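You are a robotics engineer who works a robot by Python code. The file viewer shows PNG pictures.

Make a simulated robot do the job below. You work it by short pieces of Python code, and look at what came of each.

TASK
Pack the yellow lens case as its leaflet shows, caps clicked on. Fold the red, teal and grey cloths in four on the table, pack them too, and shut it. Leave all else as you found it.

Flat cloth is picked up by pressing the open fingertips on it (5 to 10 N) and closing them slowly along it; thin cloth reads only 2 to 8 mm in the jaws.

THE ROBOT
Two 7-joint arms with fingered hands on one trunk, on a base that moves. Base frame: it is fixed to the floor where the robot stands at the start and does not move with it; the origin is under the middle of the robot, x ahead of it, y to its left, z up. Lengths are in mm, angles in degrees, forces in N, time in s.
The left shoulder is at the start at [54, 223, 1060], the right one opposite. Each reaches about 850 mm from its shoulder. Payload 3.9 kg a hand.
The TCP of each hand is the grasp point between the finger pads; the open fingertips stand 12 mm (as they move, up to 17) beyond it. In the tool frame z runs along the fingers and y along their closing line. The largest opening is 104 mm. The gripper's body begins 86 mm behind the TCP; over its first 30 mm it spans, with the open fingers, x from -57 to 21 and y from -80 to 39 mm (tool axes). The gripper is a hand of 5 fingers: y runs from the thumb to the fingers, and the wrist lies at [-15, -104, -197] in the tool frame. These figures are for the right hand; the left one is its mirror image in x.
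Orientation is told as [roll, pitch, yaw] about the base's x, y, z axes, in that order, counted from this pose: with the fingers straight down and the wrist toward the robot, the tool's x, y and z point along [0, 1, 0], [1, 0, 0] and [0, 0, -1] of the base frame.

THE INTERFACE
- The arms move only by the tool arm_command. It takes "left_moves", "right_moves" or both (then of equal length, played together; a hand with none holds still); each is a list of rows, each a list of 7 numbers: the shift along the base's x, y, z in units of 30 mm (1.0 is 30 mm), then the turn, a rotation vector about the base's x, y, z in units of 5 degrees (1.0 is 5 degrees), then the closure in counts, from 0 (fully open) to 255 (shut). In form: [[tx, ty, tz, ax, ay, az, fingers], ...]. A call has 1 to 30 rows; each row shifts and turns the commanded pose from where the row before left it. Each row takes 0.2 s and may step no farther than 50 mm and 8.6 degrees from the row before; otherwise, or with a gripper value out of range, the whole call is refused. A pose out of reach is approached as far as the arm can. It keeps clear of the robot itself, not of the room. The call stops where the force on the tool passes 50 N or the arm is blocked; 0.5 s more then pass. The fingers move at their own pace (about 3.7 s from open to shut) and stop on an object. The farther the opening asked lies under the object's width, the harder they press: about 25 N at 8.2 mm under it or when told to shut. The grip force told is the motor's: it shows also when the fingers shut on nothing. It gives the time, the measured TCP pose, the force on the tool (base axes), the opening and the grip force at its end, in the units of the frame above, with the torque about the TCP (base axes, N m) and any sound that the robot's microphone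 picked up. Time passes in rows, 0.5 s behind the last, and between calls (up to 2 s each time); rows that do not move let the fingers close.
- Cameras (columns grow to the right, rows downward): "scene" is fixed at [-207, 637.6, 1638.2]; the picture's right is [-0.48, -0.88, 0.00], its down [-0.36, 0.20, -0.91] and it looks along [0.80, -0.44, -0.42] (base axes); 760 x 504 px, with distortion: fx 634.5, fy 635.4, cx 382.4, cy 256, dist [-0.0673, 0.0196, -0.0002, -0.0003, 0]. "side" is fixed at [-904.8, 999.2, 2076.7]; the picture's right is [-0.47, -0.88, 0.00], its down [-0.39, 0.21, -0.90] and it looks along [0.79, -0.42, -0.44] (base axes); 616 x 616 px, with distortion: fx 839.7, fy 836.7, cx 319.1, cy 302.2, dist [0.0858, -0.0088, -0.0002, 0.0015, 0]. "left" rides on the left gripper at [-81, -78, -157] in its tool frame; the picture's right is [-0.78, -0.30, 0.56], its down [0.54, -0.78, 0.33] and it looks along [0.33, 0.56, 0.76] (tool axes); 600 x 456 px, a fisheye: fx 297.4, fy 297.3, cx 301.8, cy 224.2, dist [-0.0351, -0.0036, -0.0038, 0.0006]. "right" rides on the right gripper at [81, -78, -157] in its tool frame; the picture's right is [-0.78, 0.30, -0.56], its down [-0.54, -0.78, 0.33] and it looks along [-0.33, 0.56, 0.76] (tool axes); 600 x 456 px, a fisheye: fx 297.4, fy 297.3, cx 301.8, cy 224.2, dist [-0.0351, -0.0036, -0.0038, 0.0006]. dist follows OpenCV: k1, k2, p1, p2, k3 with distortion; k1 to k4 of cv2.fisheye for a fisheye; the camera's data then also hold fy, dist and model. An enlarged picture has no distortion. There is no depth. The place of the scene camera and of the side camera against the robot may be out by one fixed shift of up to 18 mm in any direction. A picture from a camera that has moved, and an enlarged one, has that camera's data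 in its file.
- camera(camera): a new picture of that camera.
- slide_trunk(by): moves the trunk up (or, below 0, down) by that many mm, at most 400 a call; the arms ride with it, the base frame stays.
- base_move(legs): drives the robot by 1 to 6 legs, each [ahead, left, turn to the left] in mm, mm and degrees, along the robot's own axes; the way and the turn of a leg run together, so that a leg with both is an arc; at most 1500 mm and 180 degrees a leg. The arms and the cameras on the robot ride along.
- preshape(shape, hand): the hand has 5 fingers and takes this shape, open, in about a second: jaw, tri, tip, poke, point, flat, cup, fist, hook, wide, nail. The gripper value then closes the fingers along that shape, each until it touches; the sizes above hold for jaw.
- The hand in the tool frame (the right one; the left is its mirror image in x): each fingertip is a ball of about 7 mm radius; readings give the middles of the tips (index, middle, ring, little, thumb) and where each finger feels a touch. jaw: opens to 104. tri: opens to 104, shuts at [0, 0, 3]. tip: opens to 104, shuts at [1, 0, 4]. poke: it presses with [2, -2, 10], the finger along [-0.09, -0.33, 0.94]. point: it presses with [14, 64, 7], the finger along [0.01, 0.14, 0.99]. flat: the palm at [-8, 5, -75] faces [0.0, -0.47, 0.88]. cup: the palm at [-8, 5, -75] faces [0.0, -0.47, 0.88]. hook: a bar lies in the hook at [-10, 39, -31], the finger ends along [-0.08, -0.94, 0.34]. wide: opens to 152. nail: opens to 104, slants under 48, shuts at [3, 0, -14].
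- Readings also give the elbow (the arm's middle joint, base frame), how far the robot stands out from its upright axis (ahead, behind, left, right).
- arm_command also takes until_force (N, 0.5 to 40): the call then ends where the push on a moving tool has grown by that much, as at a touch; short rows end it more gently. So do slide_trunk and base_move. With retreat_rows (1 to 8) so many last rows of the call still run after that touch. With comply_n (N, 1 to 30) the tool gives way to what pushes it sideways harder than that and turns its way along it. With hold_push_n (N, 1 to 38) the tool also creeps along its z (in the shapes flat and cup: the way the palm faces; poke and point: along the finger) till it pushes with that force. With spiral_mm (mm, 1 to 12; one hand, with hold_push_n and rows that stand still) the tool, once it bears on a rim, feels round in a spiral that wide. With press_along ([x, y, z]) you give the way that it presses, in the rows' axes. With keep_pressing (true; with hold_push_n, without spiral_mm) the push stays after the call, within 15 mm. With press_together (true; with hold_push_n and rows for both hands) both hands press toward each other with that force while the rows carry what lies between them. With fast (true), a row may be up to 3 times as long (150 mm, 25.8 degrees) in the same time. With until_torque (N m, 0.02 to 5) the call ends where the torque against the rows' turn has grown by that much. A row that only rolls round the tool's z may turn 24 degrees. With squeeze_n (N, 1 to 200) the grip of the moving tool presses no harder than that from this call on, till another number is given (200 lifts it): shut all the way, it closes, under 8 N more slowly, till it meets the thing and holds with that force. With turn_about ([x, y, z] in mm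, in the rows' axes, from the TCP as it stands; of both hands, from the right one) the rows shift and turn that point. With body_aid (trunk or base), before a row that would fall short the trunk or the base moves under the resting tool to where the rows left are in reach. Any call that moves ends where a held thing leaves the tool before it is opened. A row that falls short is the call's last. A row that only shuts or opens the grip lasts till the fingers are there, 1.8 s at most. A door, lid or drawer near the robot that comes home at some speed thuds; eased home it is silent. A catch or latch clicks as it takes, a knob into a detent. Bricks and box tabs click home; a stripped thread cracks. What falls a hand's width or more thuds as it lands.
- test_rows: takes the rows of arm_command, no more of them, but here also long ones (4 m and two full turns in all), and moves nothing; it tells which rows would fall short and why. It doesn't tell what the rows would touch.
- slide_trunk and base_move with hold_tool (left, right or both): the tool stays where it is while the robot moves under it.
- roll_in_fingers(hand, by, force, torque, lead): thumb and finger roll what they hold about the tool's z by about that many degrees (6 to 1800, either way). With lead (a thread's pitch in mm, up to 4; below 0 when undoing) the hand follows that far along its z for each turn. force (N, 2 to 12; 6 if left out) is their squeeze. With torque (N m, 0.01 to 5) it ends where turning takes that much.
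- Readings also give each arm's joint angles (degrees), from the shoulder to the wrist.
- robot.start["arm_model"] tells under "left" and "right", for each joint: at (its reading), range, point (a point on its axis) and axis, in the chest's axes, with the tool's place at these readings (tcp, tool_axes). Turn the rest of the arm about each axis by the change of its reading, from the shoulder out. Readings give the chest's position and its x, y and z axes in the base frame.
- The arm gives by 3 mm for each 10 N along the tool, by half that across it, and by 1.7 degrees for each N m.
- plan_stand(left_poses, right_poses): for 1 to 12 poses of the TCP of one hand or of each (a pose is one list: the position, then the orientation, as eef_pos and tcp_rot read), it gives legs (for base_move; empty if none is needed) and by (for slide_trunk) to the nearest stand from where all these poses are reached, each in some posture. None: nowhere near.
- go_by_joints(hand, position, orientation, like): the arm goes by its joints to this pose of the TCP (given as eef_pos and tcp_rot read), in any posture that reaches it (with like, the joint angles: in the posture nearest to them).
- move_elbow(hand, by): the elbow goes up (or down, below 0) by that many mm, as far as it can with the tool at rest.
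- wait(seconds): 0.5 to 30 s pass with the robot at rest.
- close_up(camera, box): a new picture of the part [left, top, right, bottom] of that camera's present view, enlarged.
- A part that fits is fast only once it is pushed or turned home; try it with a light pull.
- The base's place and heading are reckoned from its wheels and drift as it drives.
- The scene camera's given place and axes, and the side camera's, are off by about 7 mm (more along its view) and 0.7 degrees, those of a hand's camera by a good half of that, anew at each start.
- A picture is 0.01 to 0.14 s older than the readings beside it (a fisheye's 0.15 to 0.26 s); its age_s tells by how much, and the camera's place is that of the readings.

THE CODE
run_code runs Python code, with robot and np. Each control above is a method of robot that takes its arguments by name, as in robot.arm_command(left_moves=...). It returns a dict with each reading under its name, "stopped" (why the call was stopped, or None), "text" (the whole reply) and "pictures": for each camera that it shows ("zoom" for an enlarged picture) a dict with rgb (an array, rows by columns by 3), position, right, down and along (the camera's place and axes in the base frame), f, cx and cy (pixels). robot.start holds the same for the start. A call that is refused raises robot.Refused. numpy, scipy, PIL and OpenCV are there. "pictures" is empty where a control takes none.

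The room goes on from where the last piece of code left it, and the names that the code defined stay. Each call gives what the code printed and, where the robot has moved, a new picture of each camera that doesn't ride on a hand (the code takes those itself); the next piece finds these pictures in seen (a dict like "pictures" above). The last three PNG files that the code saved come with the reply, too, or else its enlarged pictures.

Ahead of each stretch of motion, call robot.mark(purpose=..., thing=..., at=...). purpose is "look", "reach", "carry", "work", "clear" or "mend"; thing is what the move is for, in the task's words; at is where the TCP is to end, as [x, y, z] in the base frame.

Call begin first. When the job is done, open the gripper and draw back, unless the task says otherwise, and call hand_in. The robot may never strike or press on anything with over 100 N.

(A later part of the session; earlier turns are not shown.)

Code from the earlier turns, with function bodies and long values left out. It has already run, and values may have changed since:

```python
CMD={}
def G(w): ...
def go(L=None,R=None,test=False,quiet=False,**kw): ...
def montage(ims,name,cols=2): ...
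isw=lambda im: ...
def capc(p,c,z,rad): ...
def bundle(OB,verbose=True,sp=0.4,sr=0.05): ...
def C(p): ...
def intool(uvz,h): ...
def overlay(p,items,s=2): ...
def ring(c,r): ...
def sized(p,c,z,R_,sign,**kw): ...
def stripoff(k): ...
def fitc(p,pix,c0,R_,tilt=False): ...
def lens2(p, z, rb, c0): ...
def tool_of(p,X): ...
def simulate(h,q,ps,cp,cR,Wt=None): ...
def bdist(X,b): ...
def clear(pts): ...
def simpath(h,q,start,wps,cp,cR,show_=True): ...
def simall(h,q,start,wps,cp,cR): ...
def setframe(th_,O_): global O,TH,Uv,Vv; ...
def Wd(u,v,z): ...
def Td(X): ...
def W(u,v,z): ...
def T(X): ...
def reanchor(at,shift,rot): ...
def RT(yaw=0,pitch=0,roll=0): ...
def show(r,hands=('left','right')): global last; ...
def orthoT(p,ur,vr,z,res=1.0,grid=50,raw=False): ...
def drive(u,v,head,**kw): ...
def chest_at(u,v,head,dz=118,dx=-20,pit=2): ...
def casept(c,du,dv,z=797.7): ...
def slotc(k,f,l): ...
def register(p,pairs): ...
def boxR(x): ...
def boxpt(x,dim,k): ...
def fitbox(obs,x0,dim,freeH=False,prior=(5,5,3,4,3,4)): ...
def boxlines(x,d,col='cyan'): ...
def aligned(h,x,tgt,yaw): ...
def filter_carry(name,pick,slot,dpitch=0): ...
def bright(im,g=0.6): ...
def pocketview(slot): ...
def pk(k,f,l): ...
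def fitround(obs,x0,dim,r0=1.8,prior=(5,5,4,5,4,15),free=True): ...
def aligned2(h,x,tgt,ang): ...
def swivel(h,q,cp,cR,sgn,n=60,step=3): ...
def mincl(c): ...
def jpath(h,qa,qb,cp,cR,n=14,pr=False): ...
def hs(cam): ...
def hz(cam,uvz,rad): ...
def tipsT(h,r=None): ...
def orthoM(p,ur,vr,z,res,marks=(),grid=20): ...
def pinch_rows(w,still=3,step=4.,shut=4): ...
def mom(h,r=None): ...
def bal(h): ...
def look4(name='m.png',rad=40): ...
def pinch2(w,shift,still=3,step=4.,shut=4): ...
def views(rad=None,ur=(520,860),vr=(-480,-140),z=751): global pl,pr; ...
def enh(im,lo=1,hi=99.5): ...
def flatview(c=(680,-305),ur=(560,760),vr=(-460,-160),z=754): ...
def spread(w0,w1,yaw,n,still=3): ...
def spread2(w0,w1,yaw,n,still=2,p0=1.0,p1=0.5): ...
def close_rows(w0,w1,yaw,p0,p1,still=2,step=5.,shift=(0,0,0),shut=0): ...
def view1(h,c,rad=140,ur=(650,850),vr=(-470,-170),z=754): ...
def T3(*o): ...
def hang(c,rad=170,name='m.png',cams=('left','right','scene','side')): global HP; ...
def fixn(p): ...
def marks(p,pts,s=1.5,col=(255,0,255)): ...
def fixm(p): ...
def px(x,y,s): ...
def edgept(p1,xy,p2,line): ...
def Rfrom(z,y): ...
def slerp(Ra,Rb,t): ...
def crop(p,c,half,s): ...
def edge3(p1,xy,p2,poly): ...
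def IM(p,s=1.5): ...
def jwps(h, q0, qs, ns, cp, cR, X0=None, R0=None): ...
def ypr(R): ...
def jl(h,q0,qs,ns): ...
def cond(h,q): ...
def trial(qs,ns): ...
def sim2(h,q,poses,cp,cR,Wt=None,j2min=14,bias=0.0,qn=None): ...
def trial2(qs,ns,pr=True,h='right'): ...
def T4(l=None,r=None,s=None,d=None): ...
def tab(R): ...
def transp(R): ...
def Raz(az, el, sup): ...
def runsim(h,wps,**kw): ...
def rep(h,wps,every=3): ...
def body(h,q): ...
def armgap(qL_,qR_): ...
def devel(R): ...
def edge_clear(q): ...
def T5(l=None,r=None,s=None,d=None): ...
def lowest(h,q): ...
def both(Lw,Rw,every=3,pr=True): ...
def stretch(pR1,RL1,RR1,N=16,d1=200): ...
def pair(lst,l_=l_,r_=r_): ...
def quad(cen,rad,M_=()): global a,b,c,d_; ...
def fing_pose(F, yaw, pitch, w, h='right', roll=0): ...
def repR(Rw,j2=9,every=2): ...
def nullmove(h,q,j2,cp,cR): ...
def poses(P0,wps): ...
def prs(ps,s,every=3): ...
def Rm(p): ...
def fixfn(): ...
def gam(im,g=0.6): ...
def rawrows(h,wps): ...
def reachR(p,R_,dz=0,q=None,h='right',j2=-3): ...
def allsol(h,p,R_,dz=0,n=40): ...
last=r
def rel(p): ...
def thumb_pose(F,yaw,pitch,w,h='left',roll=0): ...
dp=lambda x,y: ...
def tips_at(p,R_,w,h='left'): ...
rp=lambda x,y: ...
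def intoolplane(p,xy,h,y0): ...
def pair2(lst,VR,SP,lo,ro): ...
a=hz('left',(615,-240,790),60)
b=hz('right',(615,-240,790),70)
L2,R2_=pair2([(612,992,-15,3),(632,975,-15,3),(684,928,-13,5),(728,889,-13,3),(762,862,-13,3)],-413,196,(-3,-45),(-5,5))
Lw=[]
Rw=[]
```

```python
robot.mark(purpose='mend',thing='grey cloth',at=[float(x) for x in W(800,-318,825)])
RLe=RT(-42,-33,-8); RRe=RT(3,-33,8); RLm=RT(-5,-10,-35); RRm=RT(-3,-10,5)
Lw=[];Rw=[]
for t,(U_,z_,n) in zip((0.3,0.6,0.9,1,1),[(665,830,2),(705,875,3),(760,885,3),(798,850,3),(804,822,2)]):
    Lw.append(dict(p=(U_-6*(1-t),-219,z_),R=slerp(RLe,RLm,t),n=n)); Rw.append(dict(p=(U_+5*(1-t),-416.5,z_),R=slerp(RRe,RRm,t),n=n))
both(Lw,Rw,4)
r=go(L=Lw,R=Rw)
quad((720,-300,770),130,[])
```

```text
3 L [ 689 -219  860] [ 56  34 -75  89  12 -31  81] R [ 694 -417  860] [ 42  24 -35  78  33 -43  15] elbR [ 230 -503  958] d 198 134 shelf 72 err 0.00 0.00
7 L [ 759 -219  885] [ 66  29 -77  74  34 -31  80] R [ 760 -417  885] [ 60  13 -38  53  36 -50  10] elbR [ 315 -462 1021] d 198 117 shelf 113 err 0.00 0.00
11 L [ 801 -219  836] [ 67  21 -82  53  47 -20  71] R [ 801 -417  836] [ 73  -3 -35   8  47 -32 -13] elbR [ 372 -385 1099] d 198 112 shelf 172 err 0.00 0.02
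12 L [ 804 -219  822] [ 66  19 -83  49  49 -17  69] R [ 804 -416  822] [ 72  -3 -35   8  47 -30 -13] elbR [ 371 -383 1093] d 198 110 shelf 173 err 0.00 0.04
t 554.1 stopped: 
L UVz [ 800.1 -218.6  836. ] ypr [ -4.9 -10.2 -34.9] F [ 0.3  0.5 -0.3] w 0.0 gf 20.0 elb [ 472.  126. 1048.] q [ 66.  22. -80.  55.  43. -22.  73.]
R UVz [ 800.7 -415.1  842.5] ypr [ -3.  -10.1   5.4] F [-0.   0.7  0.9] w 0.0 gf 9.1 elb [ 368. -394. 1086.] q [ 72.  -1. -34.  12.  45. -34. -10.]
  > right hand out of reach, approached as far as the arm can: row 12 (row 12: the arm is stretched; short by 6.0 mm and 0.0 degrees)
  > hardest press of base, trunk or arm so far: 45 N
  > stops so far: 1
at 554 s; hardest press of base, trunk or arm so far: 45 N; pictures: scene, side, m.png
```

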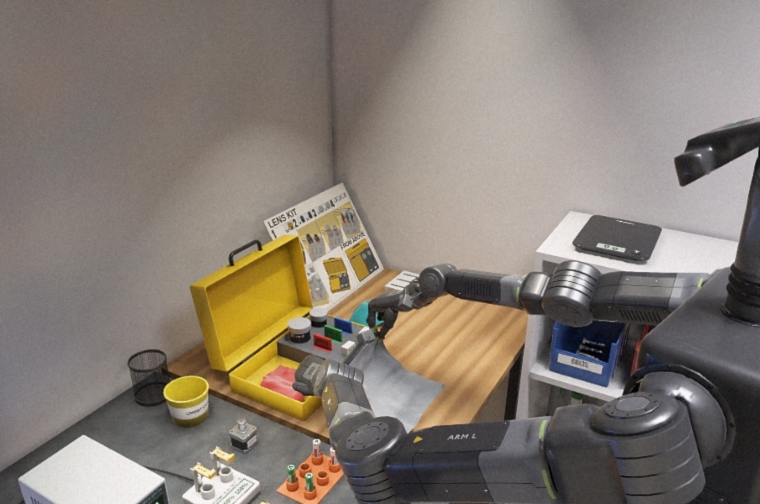

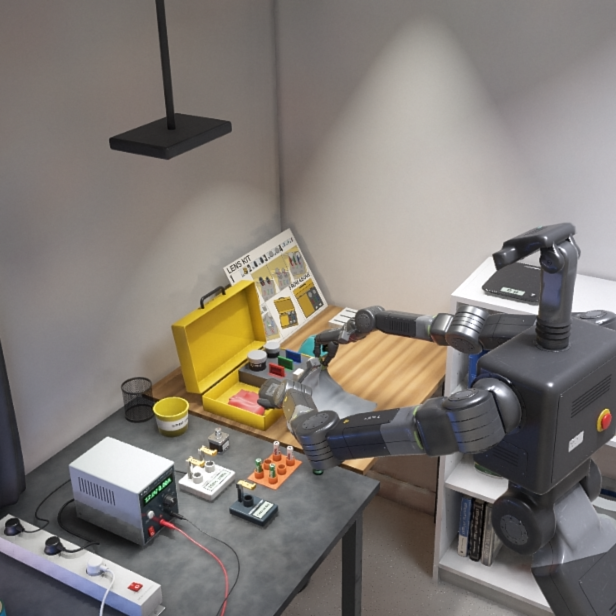

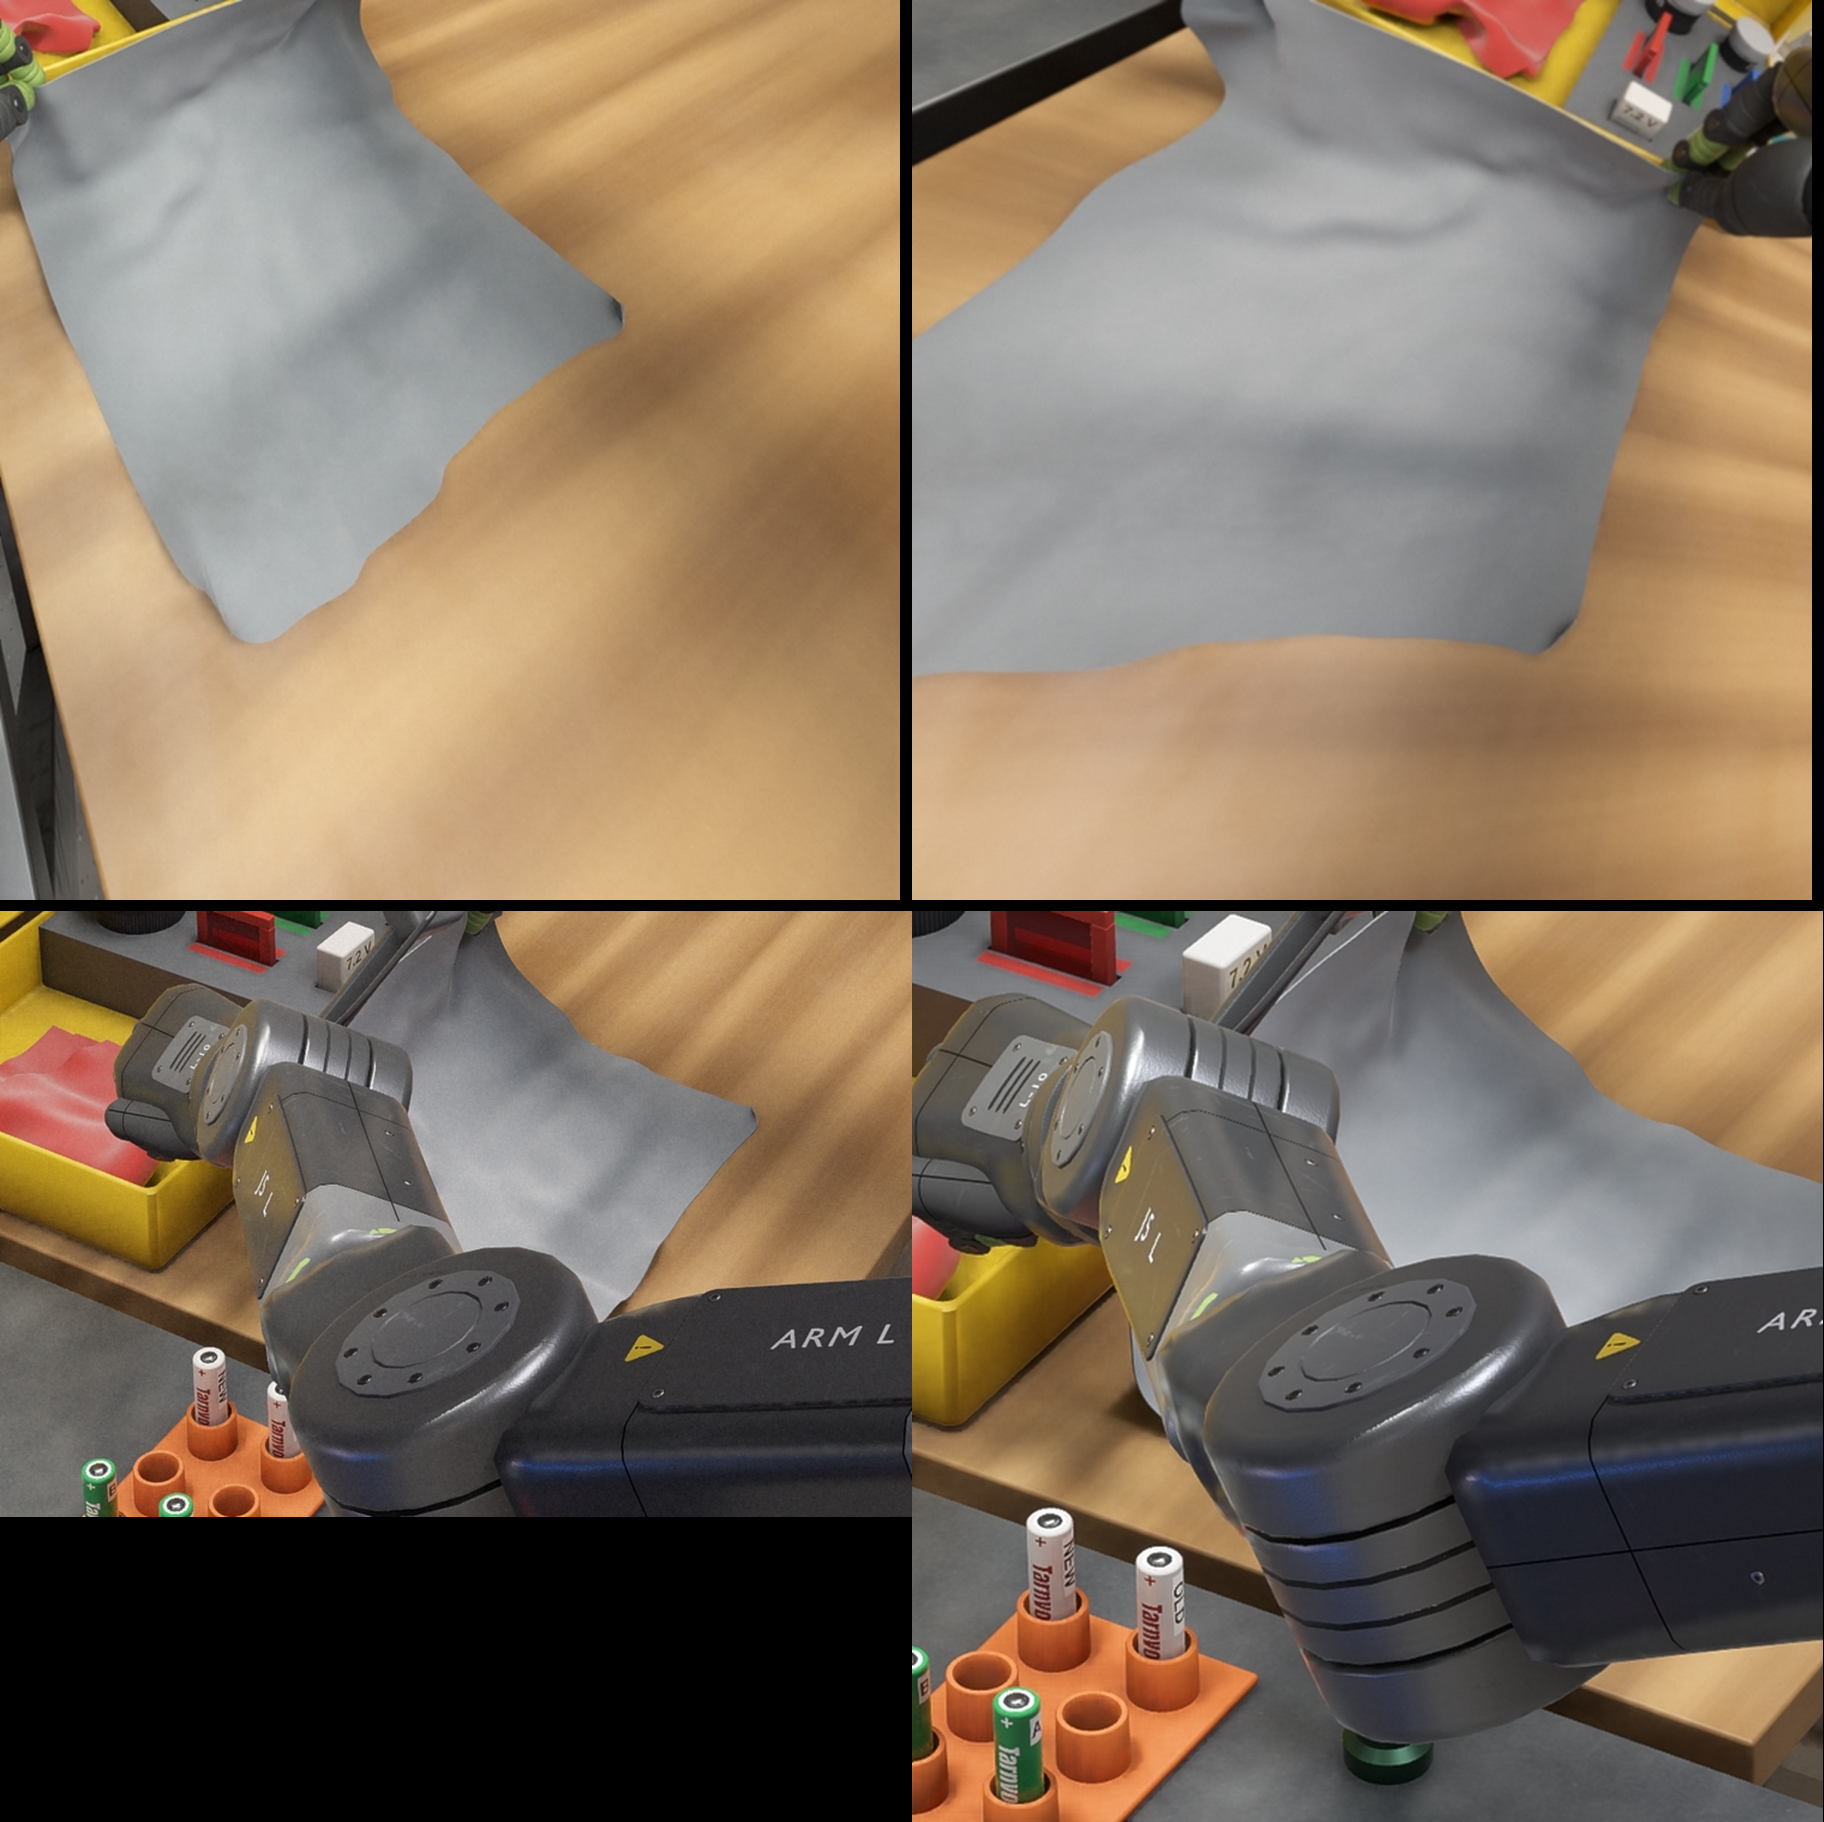

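```python
pL=hs('left'); pR=hs('right')
a2=hz('left',(720,-260,760),110); b2=hz('right',(730,-260,760),120)
montage([orthoM(pL,(580,860),(-480,-150),752,0.4),orthoM(pR,(580,860),(-480,-150),752,0.4),IM(a2,1.35),IM(b2,1.35)],'o.png')
print(CMD['right']['p'],last['right_eef_pos'],T(CMD['left']['p']))
```

```text
[903.7  59.2 842.5] [903.7, 59.2, 842.5] [ 800.1 -218.6  836. ]
at 554 s; hardest press of base, trunk or arm so far: 45 N; pictures: o.png
```

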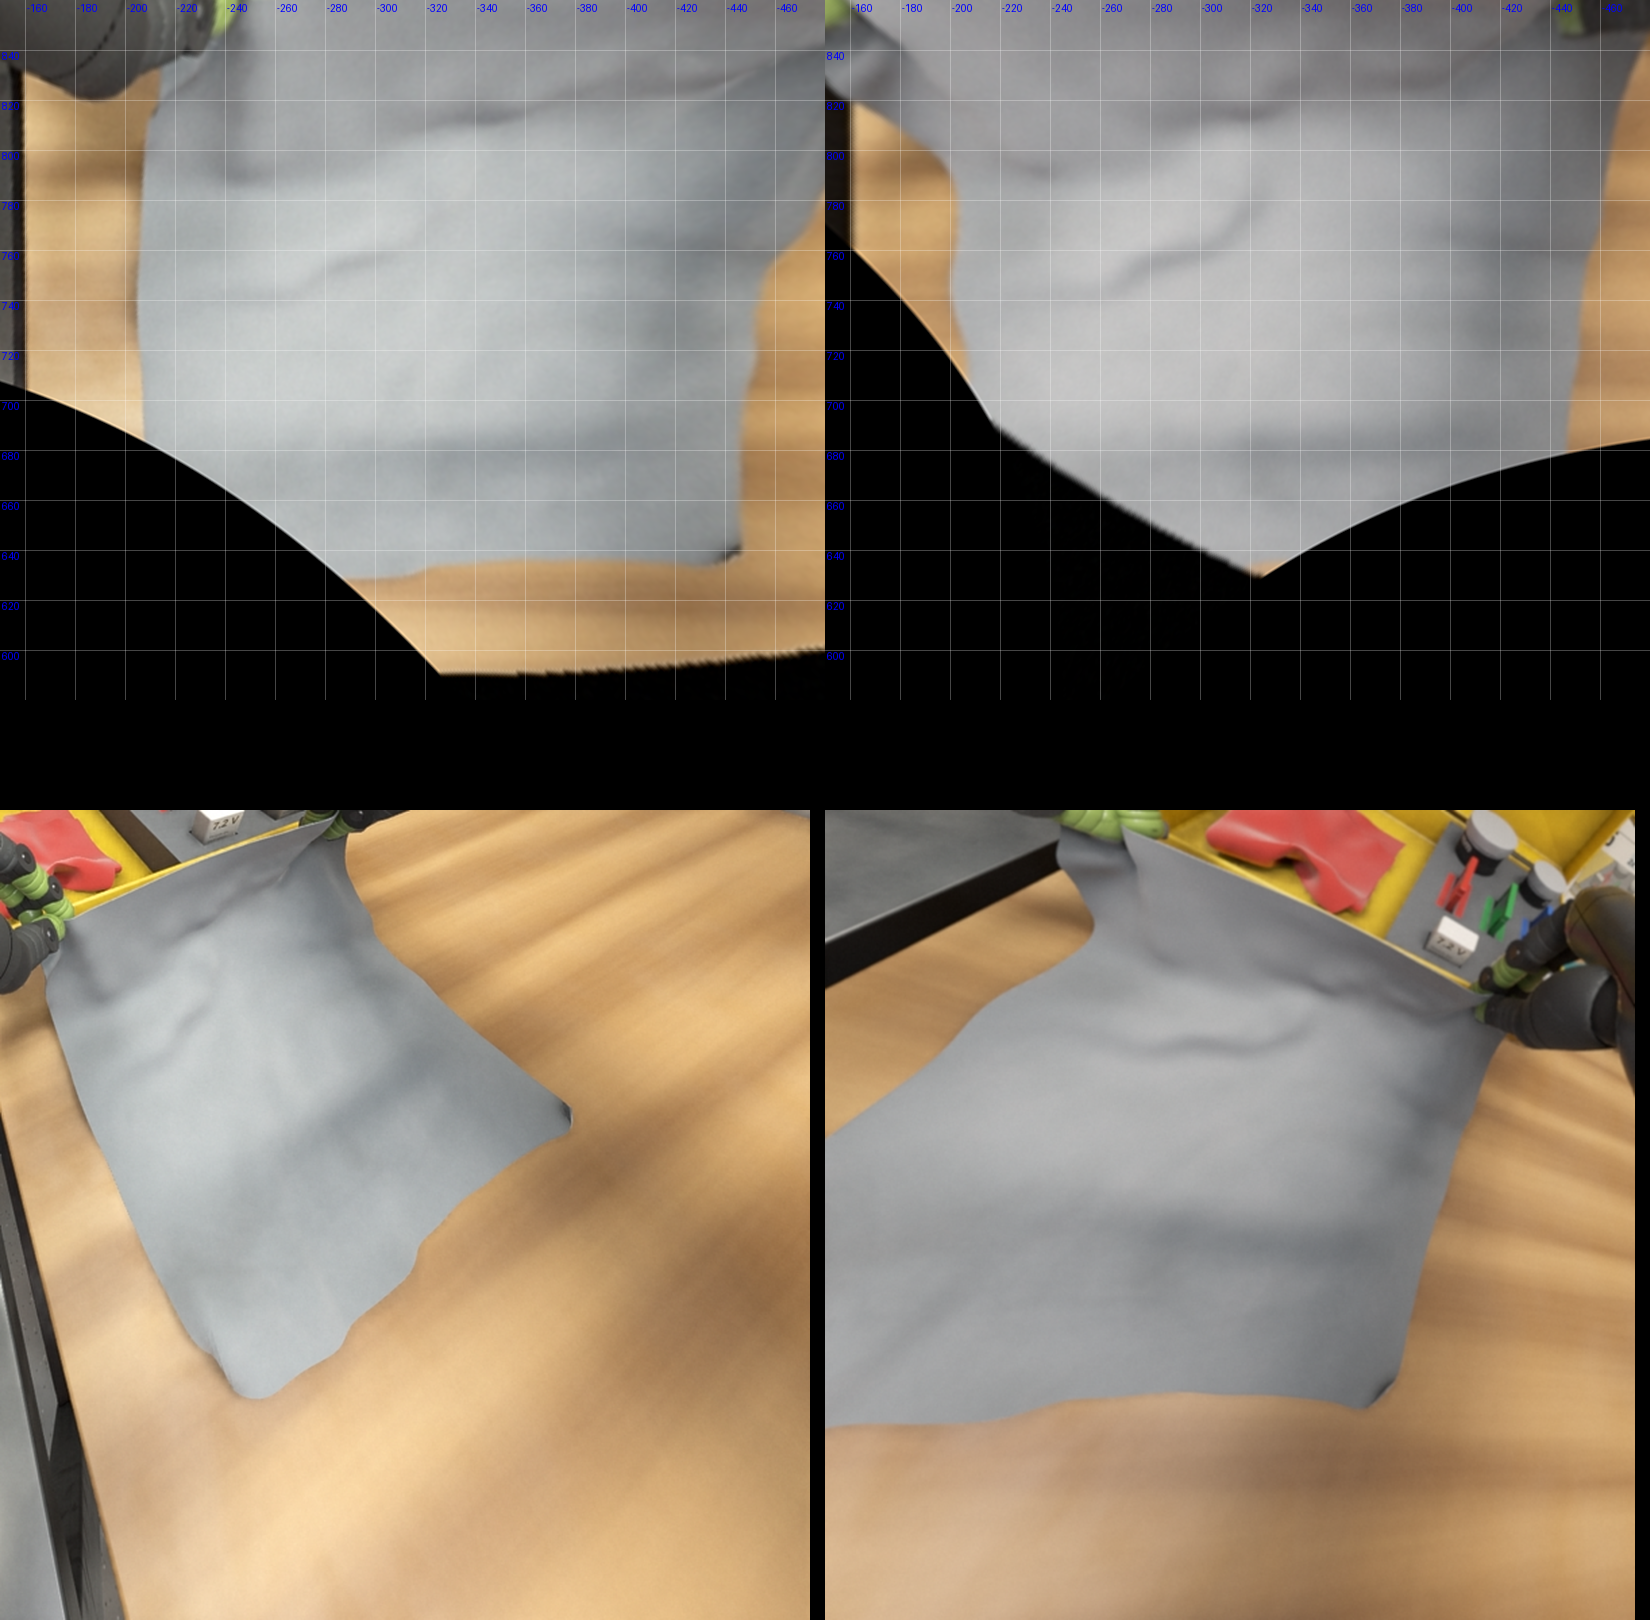

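```python
robot.mark(purpose='mend',thing='grey cloth',at=[float(x) for x in W(652,-322,779)])
Lw=[];Rw=[]
for t,(U_,z_,n) in zip((0.25,0.55,0.75,0.9),[(785,830,2),(760,815,3),(725,803,3),(690,796,3)]):
    Lw.append(dict(p=(U_-5*t,-219-5*t,z_),R=slerp(RLm,RLe,t),n=n)); Rw.append(dict(p=(U_+5*t,-416-5*t,z_),R=slerp(RRm,RRe,t),n=n))
both(Lw,Rw,4)
r=go(L=Lw,R=Rw)
quad((720,-290,770),130,[])
```

```text
3 L [ 766 -221  820] [ 60  25 -77  63  24 -16  70] R [ 771 -418  820] [ 53  11 -35  45  42 -31  -3] elbR [ 303 -448  992] d 197 131 shelf 127 err 0.00 0.00
7 L [ 721 -223  803] [ 51  27 -71  73   9 -15  67] R [ 729 -420  803] [ 42  17 -34  60  43 -25  -4] elbR [ 246 -472  949] d 197 147 shelf 103 err 0.00 0.00
10 L [ 686 -224  796] [ 45  29 -68  80   1 -16  65] R [ 695 -421  796] [ 34  22 -33  69  44 -21  -4] elbR [ 206 -486  930] d 197 147 shelf 89 err 0.00 0.00
t 557.0 stopped: 
L UVz [ 685.5 -224.5  796.7] ypr [-37.4 -31.4 -11.7] F [ 0.4 -0.7  0. ] w 0.0 gf 19.9 elb [414. 185. 973.] q [ 46.  29. -68.  80.   0. -17.  66.]
R UVz [ 692.6 -420.6  796.3] ypr [  2.2 -30.6   7.6] F [-0.1  1.5  0.8] w 0.0 gf 9.3 elb [ 205. -502.  941.] q [ 36.  25. -39.  70.  39. -19.   7.]
  > hardest press of base, trunk or arm so far: 45 N
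  > stops so far: 1
at 558 s; hardest press of base, trunk or arm so far: 45 N; pictures: scene, side, m.png
```

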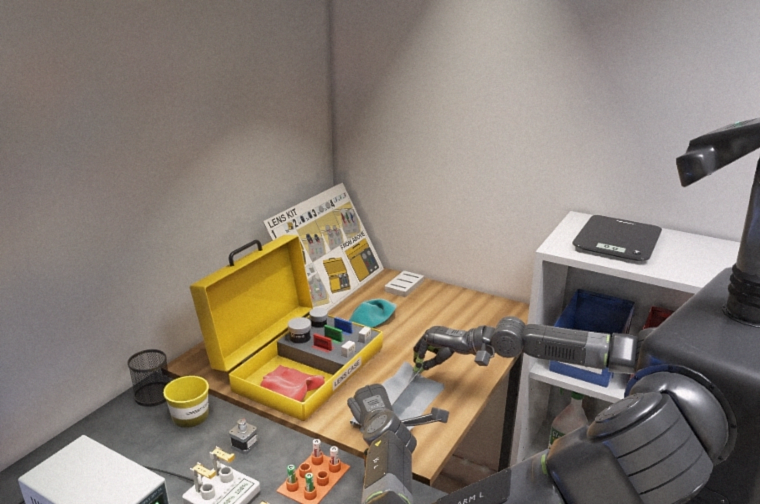

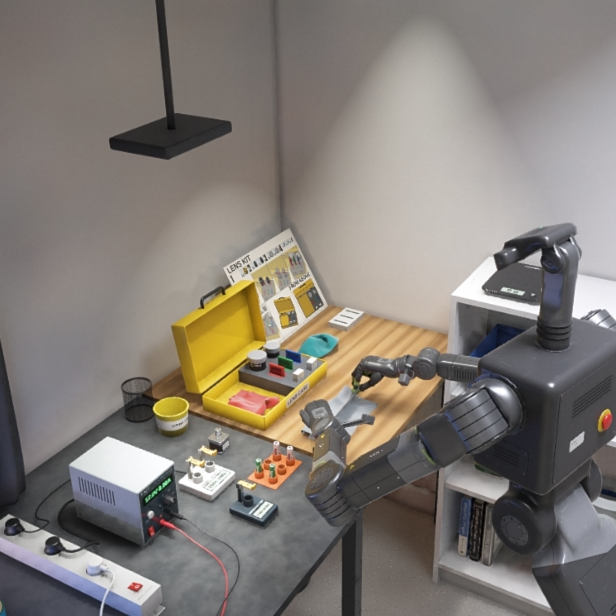

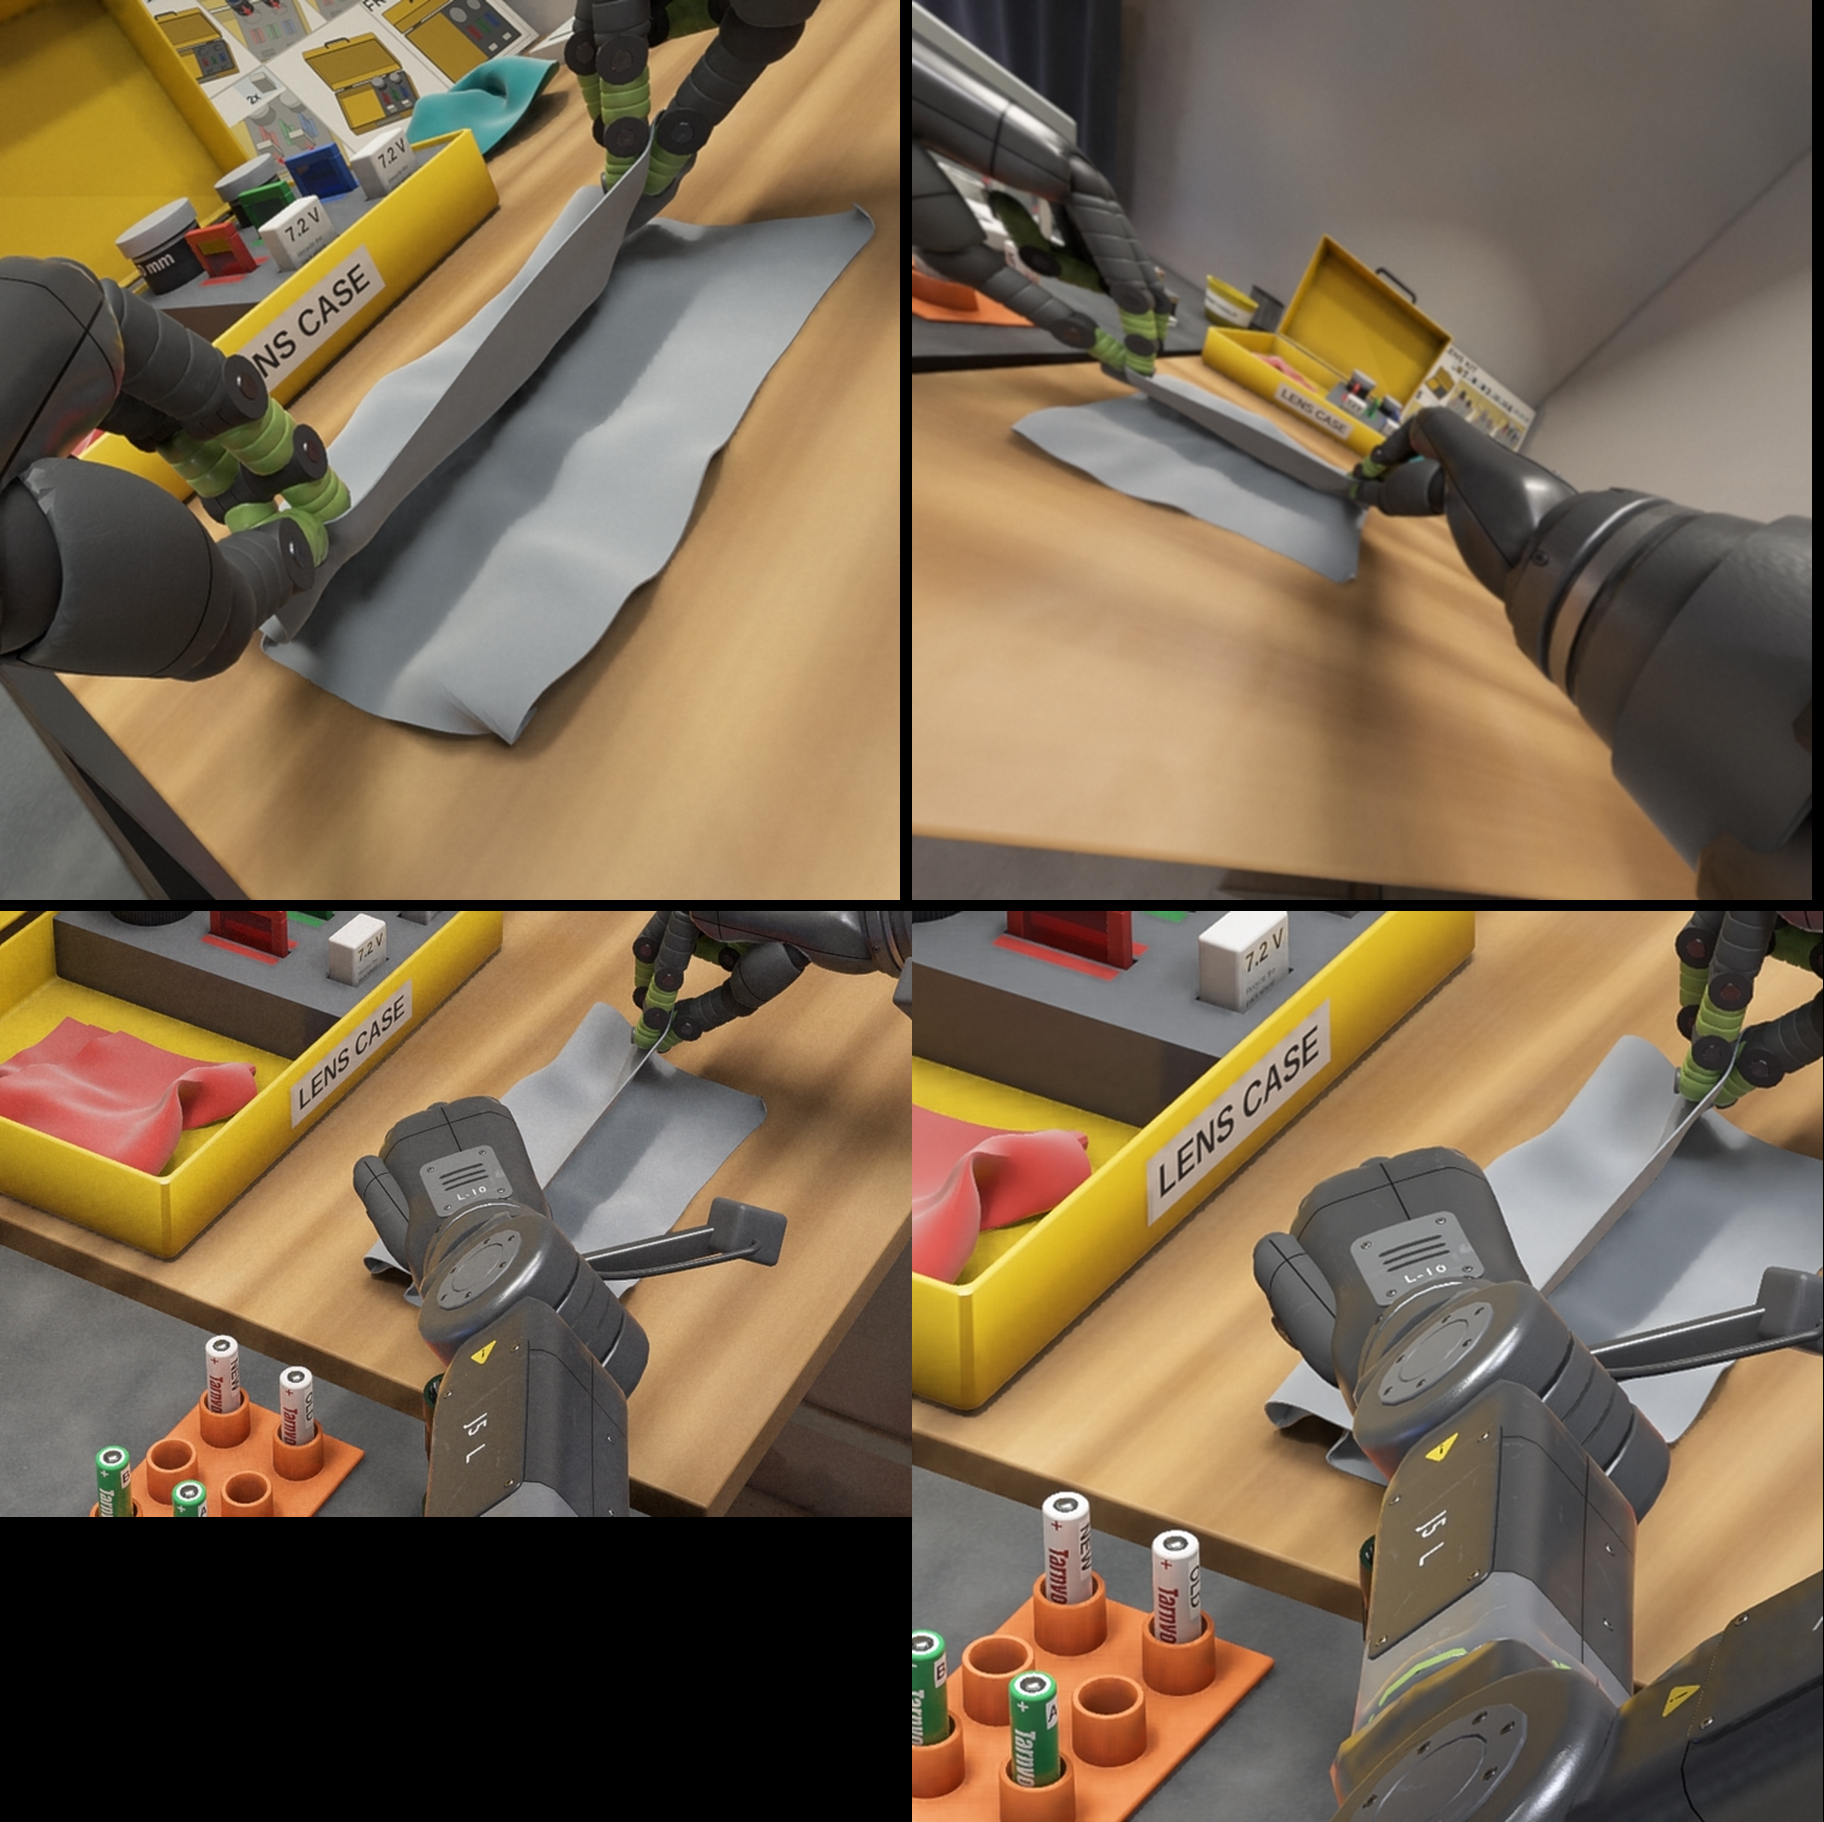

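```python
quad((730,-210,762),50,[(720,-200,752),(740,-200,752),(700,-200,752),(760,-200,752)])
```

```text
at 558 s; hardest press of base, trunk or arm so far: 45 N; pictures: m.png
```

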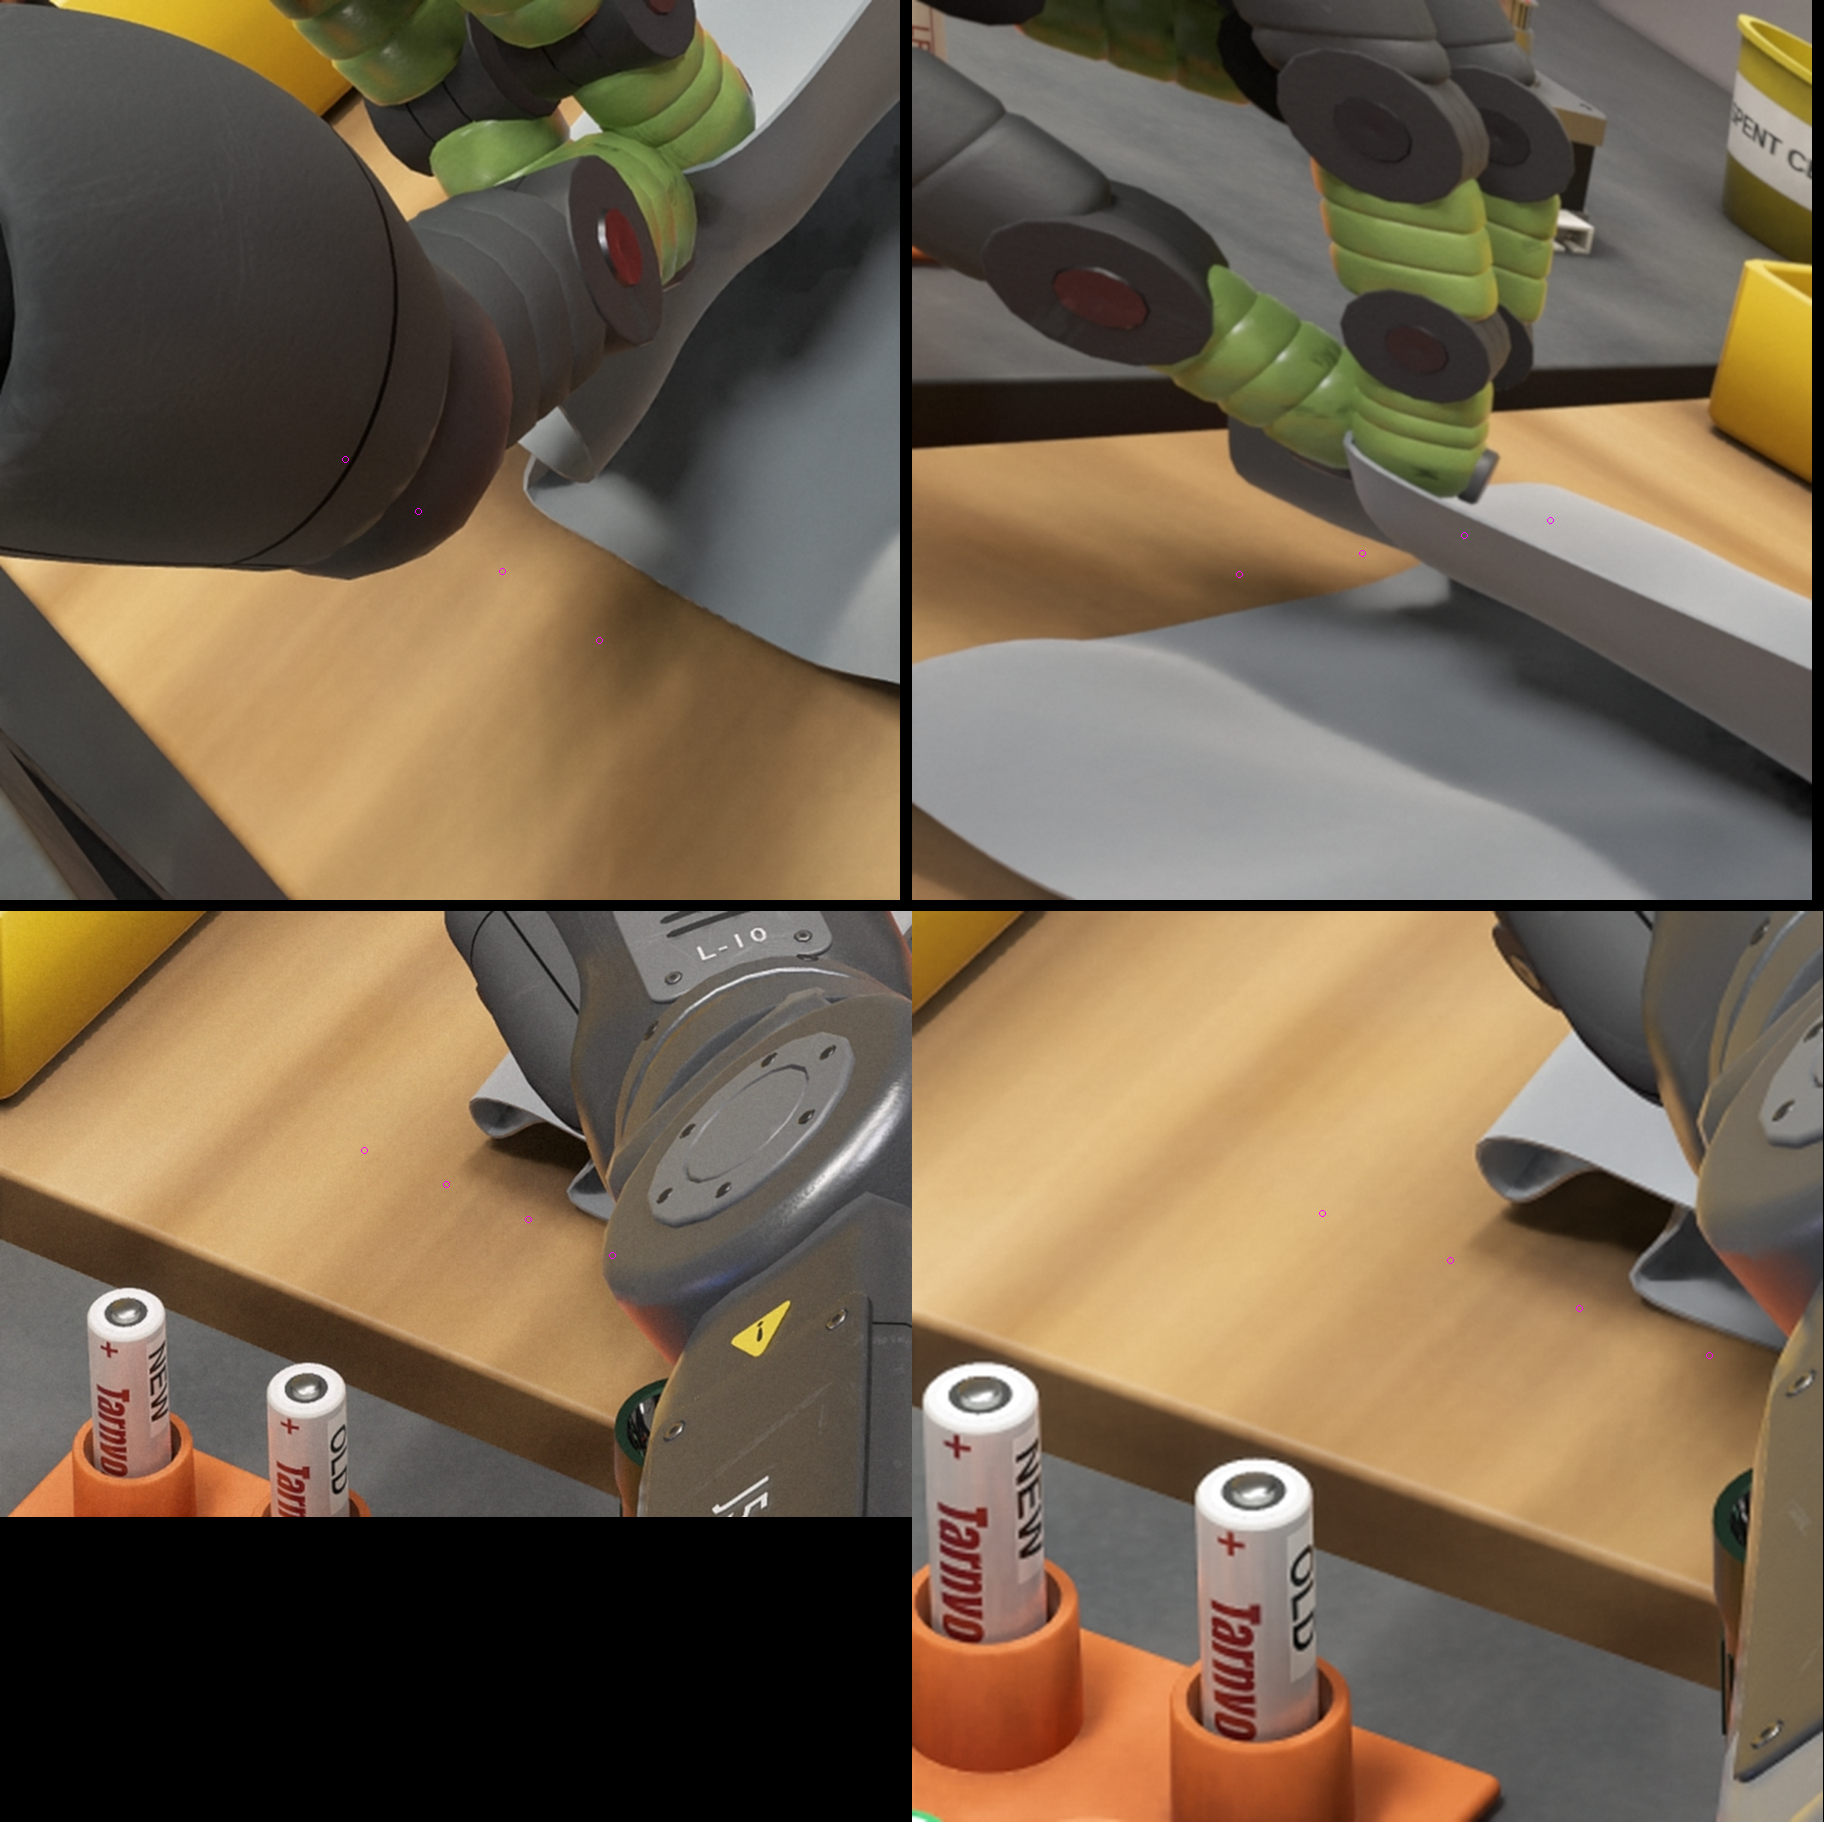

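```python
pL=hs('left'); pR=hs('right'); a2=hz('left',(650,-320,755),140); b2=hz('right',(650,-320,755),140)
montage([orthoM(a2,(580,800),(-480,-170),752,0.36),orthoM(b2,(580,800),(-480,-170),752,0.36)],'o.png')
print(last['left_fingertips'])
```

```text
[[-9.5, 7.1, 3.8], [8.7, 4.5, 2.9], [24.3, -5.9, -66.4], [37.5, -6.1, -70.2], [-0.2, 0.5, -0.3]]
at 558 s; hardest press of base, trunk or arm so far: 45 N; pictures: o.png
```

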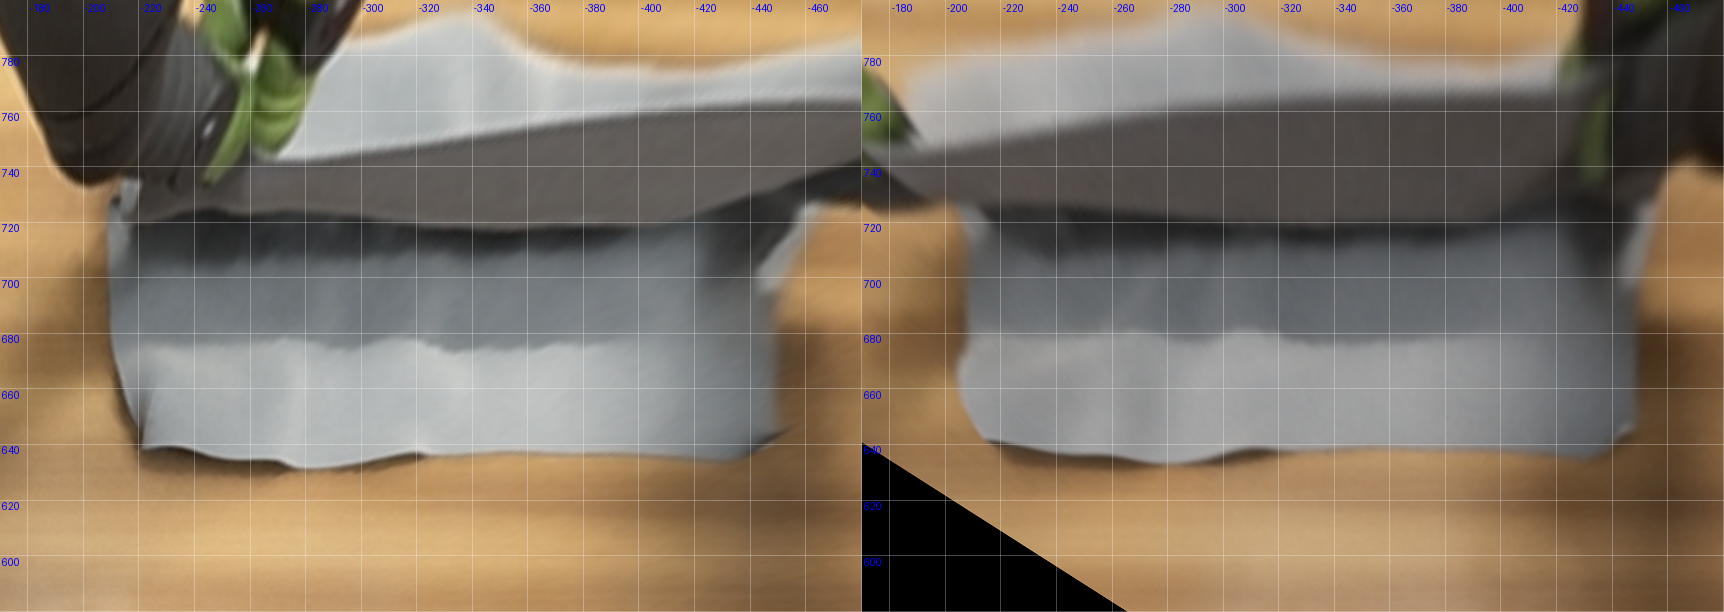

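```python
Lw=[dict(p=(662,-226,797),R=RLe,n=3),dict(p=(646,-227,780),R=RLe,n=3)]
Rw=[dict(p=(672,-421.5,797),R=RRe,n=3),dict(p=(657,-422,780),R=RRe,n=3)]
r=go(L=Lw,R=Rw)
quad((690,-300,765),125,[(720,-200,752),(740,-200,752),(700,-200,752)])
```

```text
t 559.5 stopped: 
L UVz [ 646.  -227.3  780.3] ypr [-42.2 -32.7  -8. ] F [ 0.7  0.  -0.5] w 0.0 gf 19.9 elb [388. 194. 951.] q [ 39.  30. -65.  85.  -7. -18.  64.]
R UVz [ 655.3 -422.2  780.6] ypr [  2.9 -33.    7.7] F [-0.1  1.2  1. ] w 0.0 gf 9.0 elb [ 166. -510.  927.] q [ 29.  28. -38.  77.  38. -15.   7.]
  > hardest press of base, trunk or arm so far: 45 N
  > stops so far: 1
at 564 s; hardest press of base, trunk or arm so far: 45 N; pictures: scene, side, m.png
```

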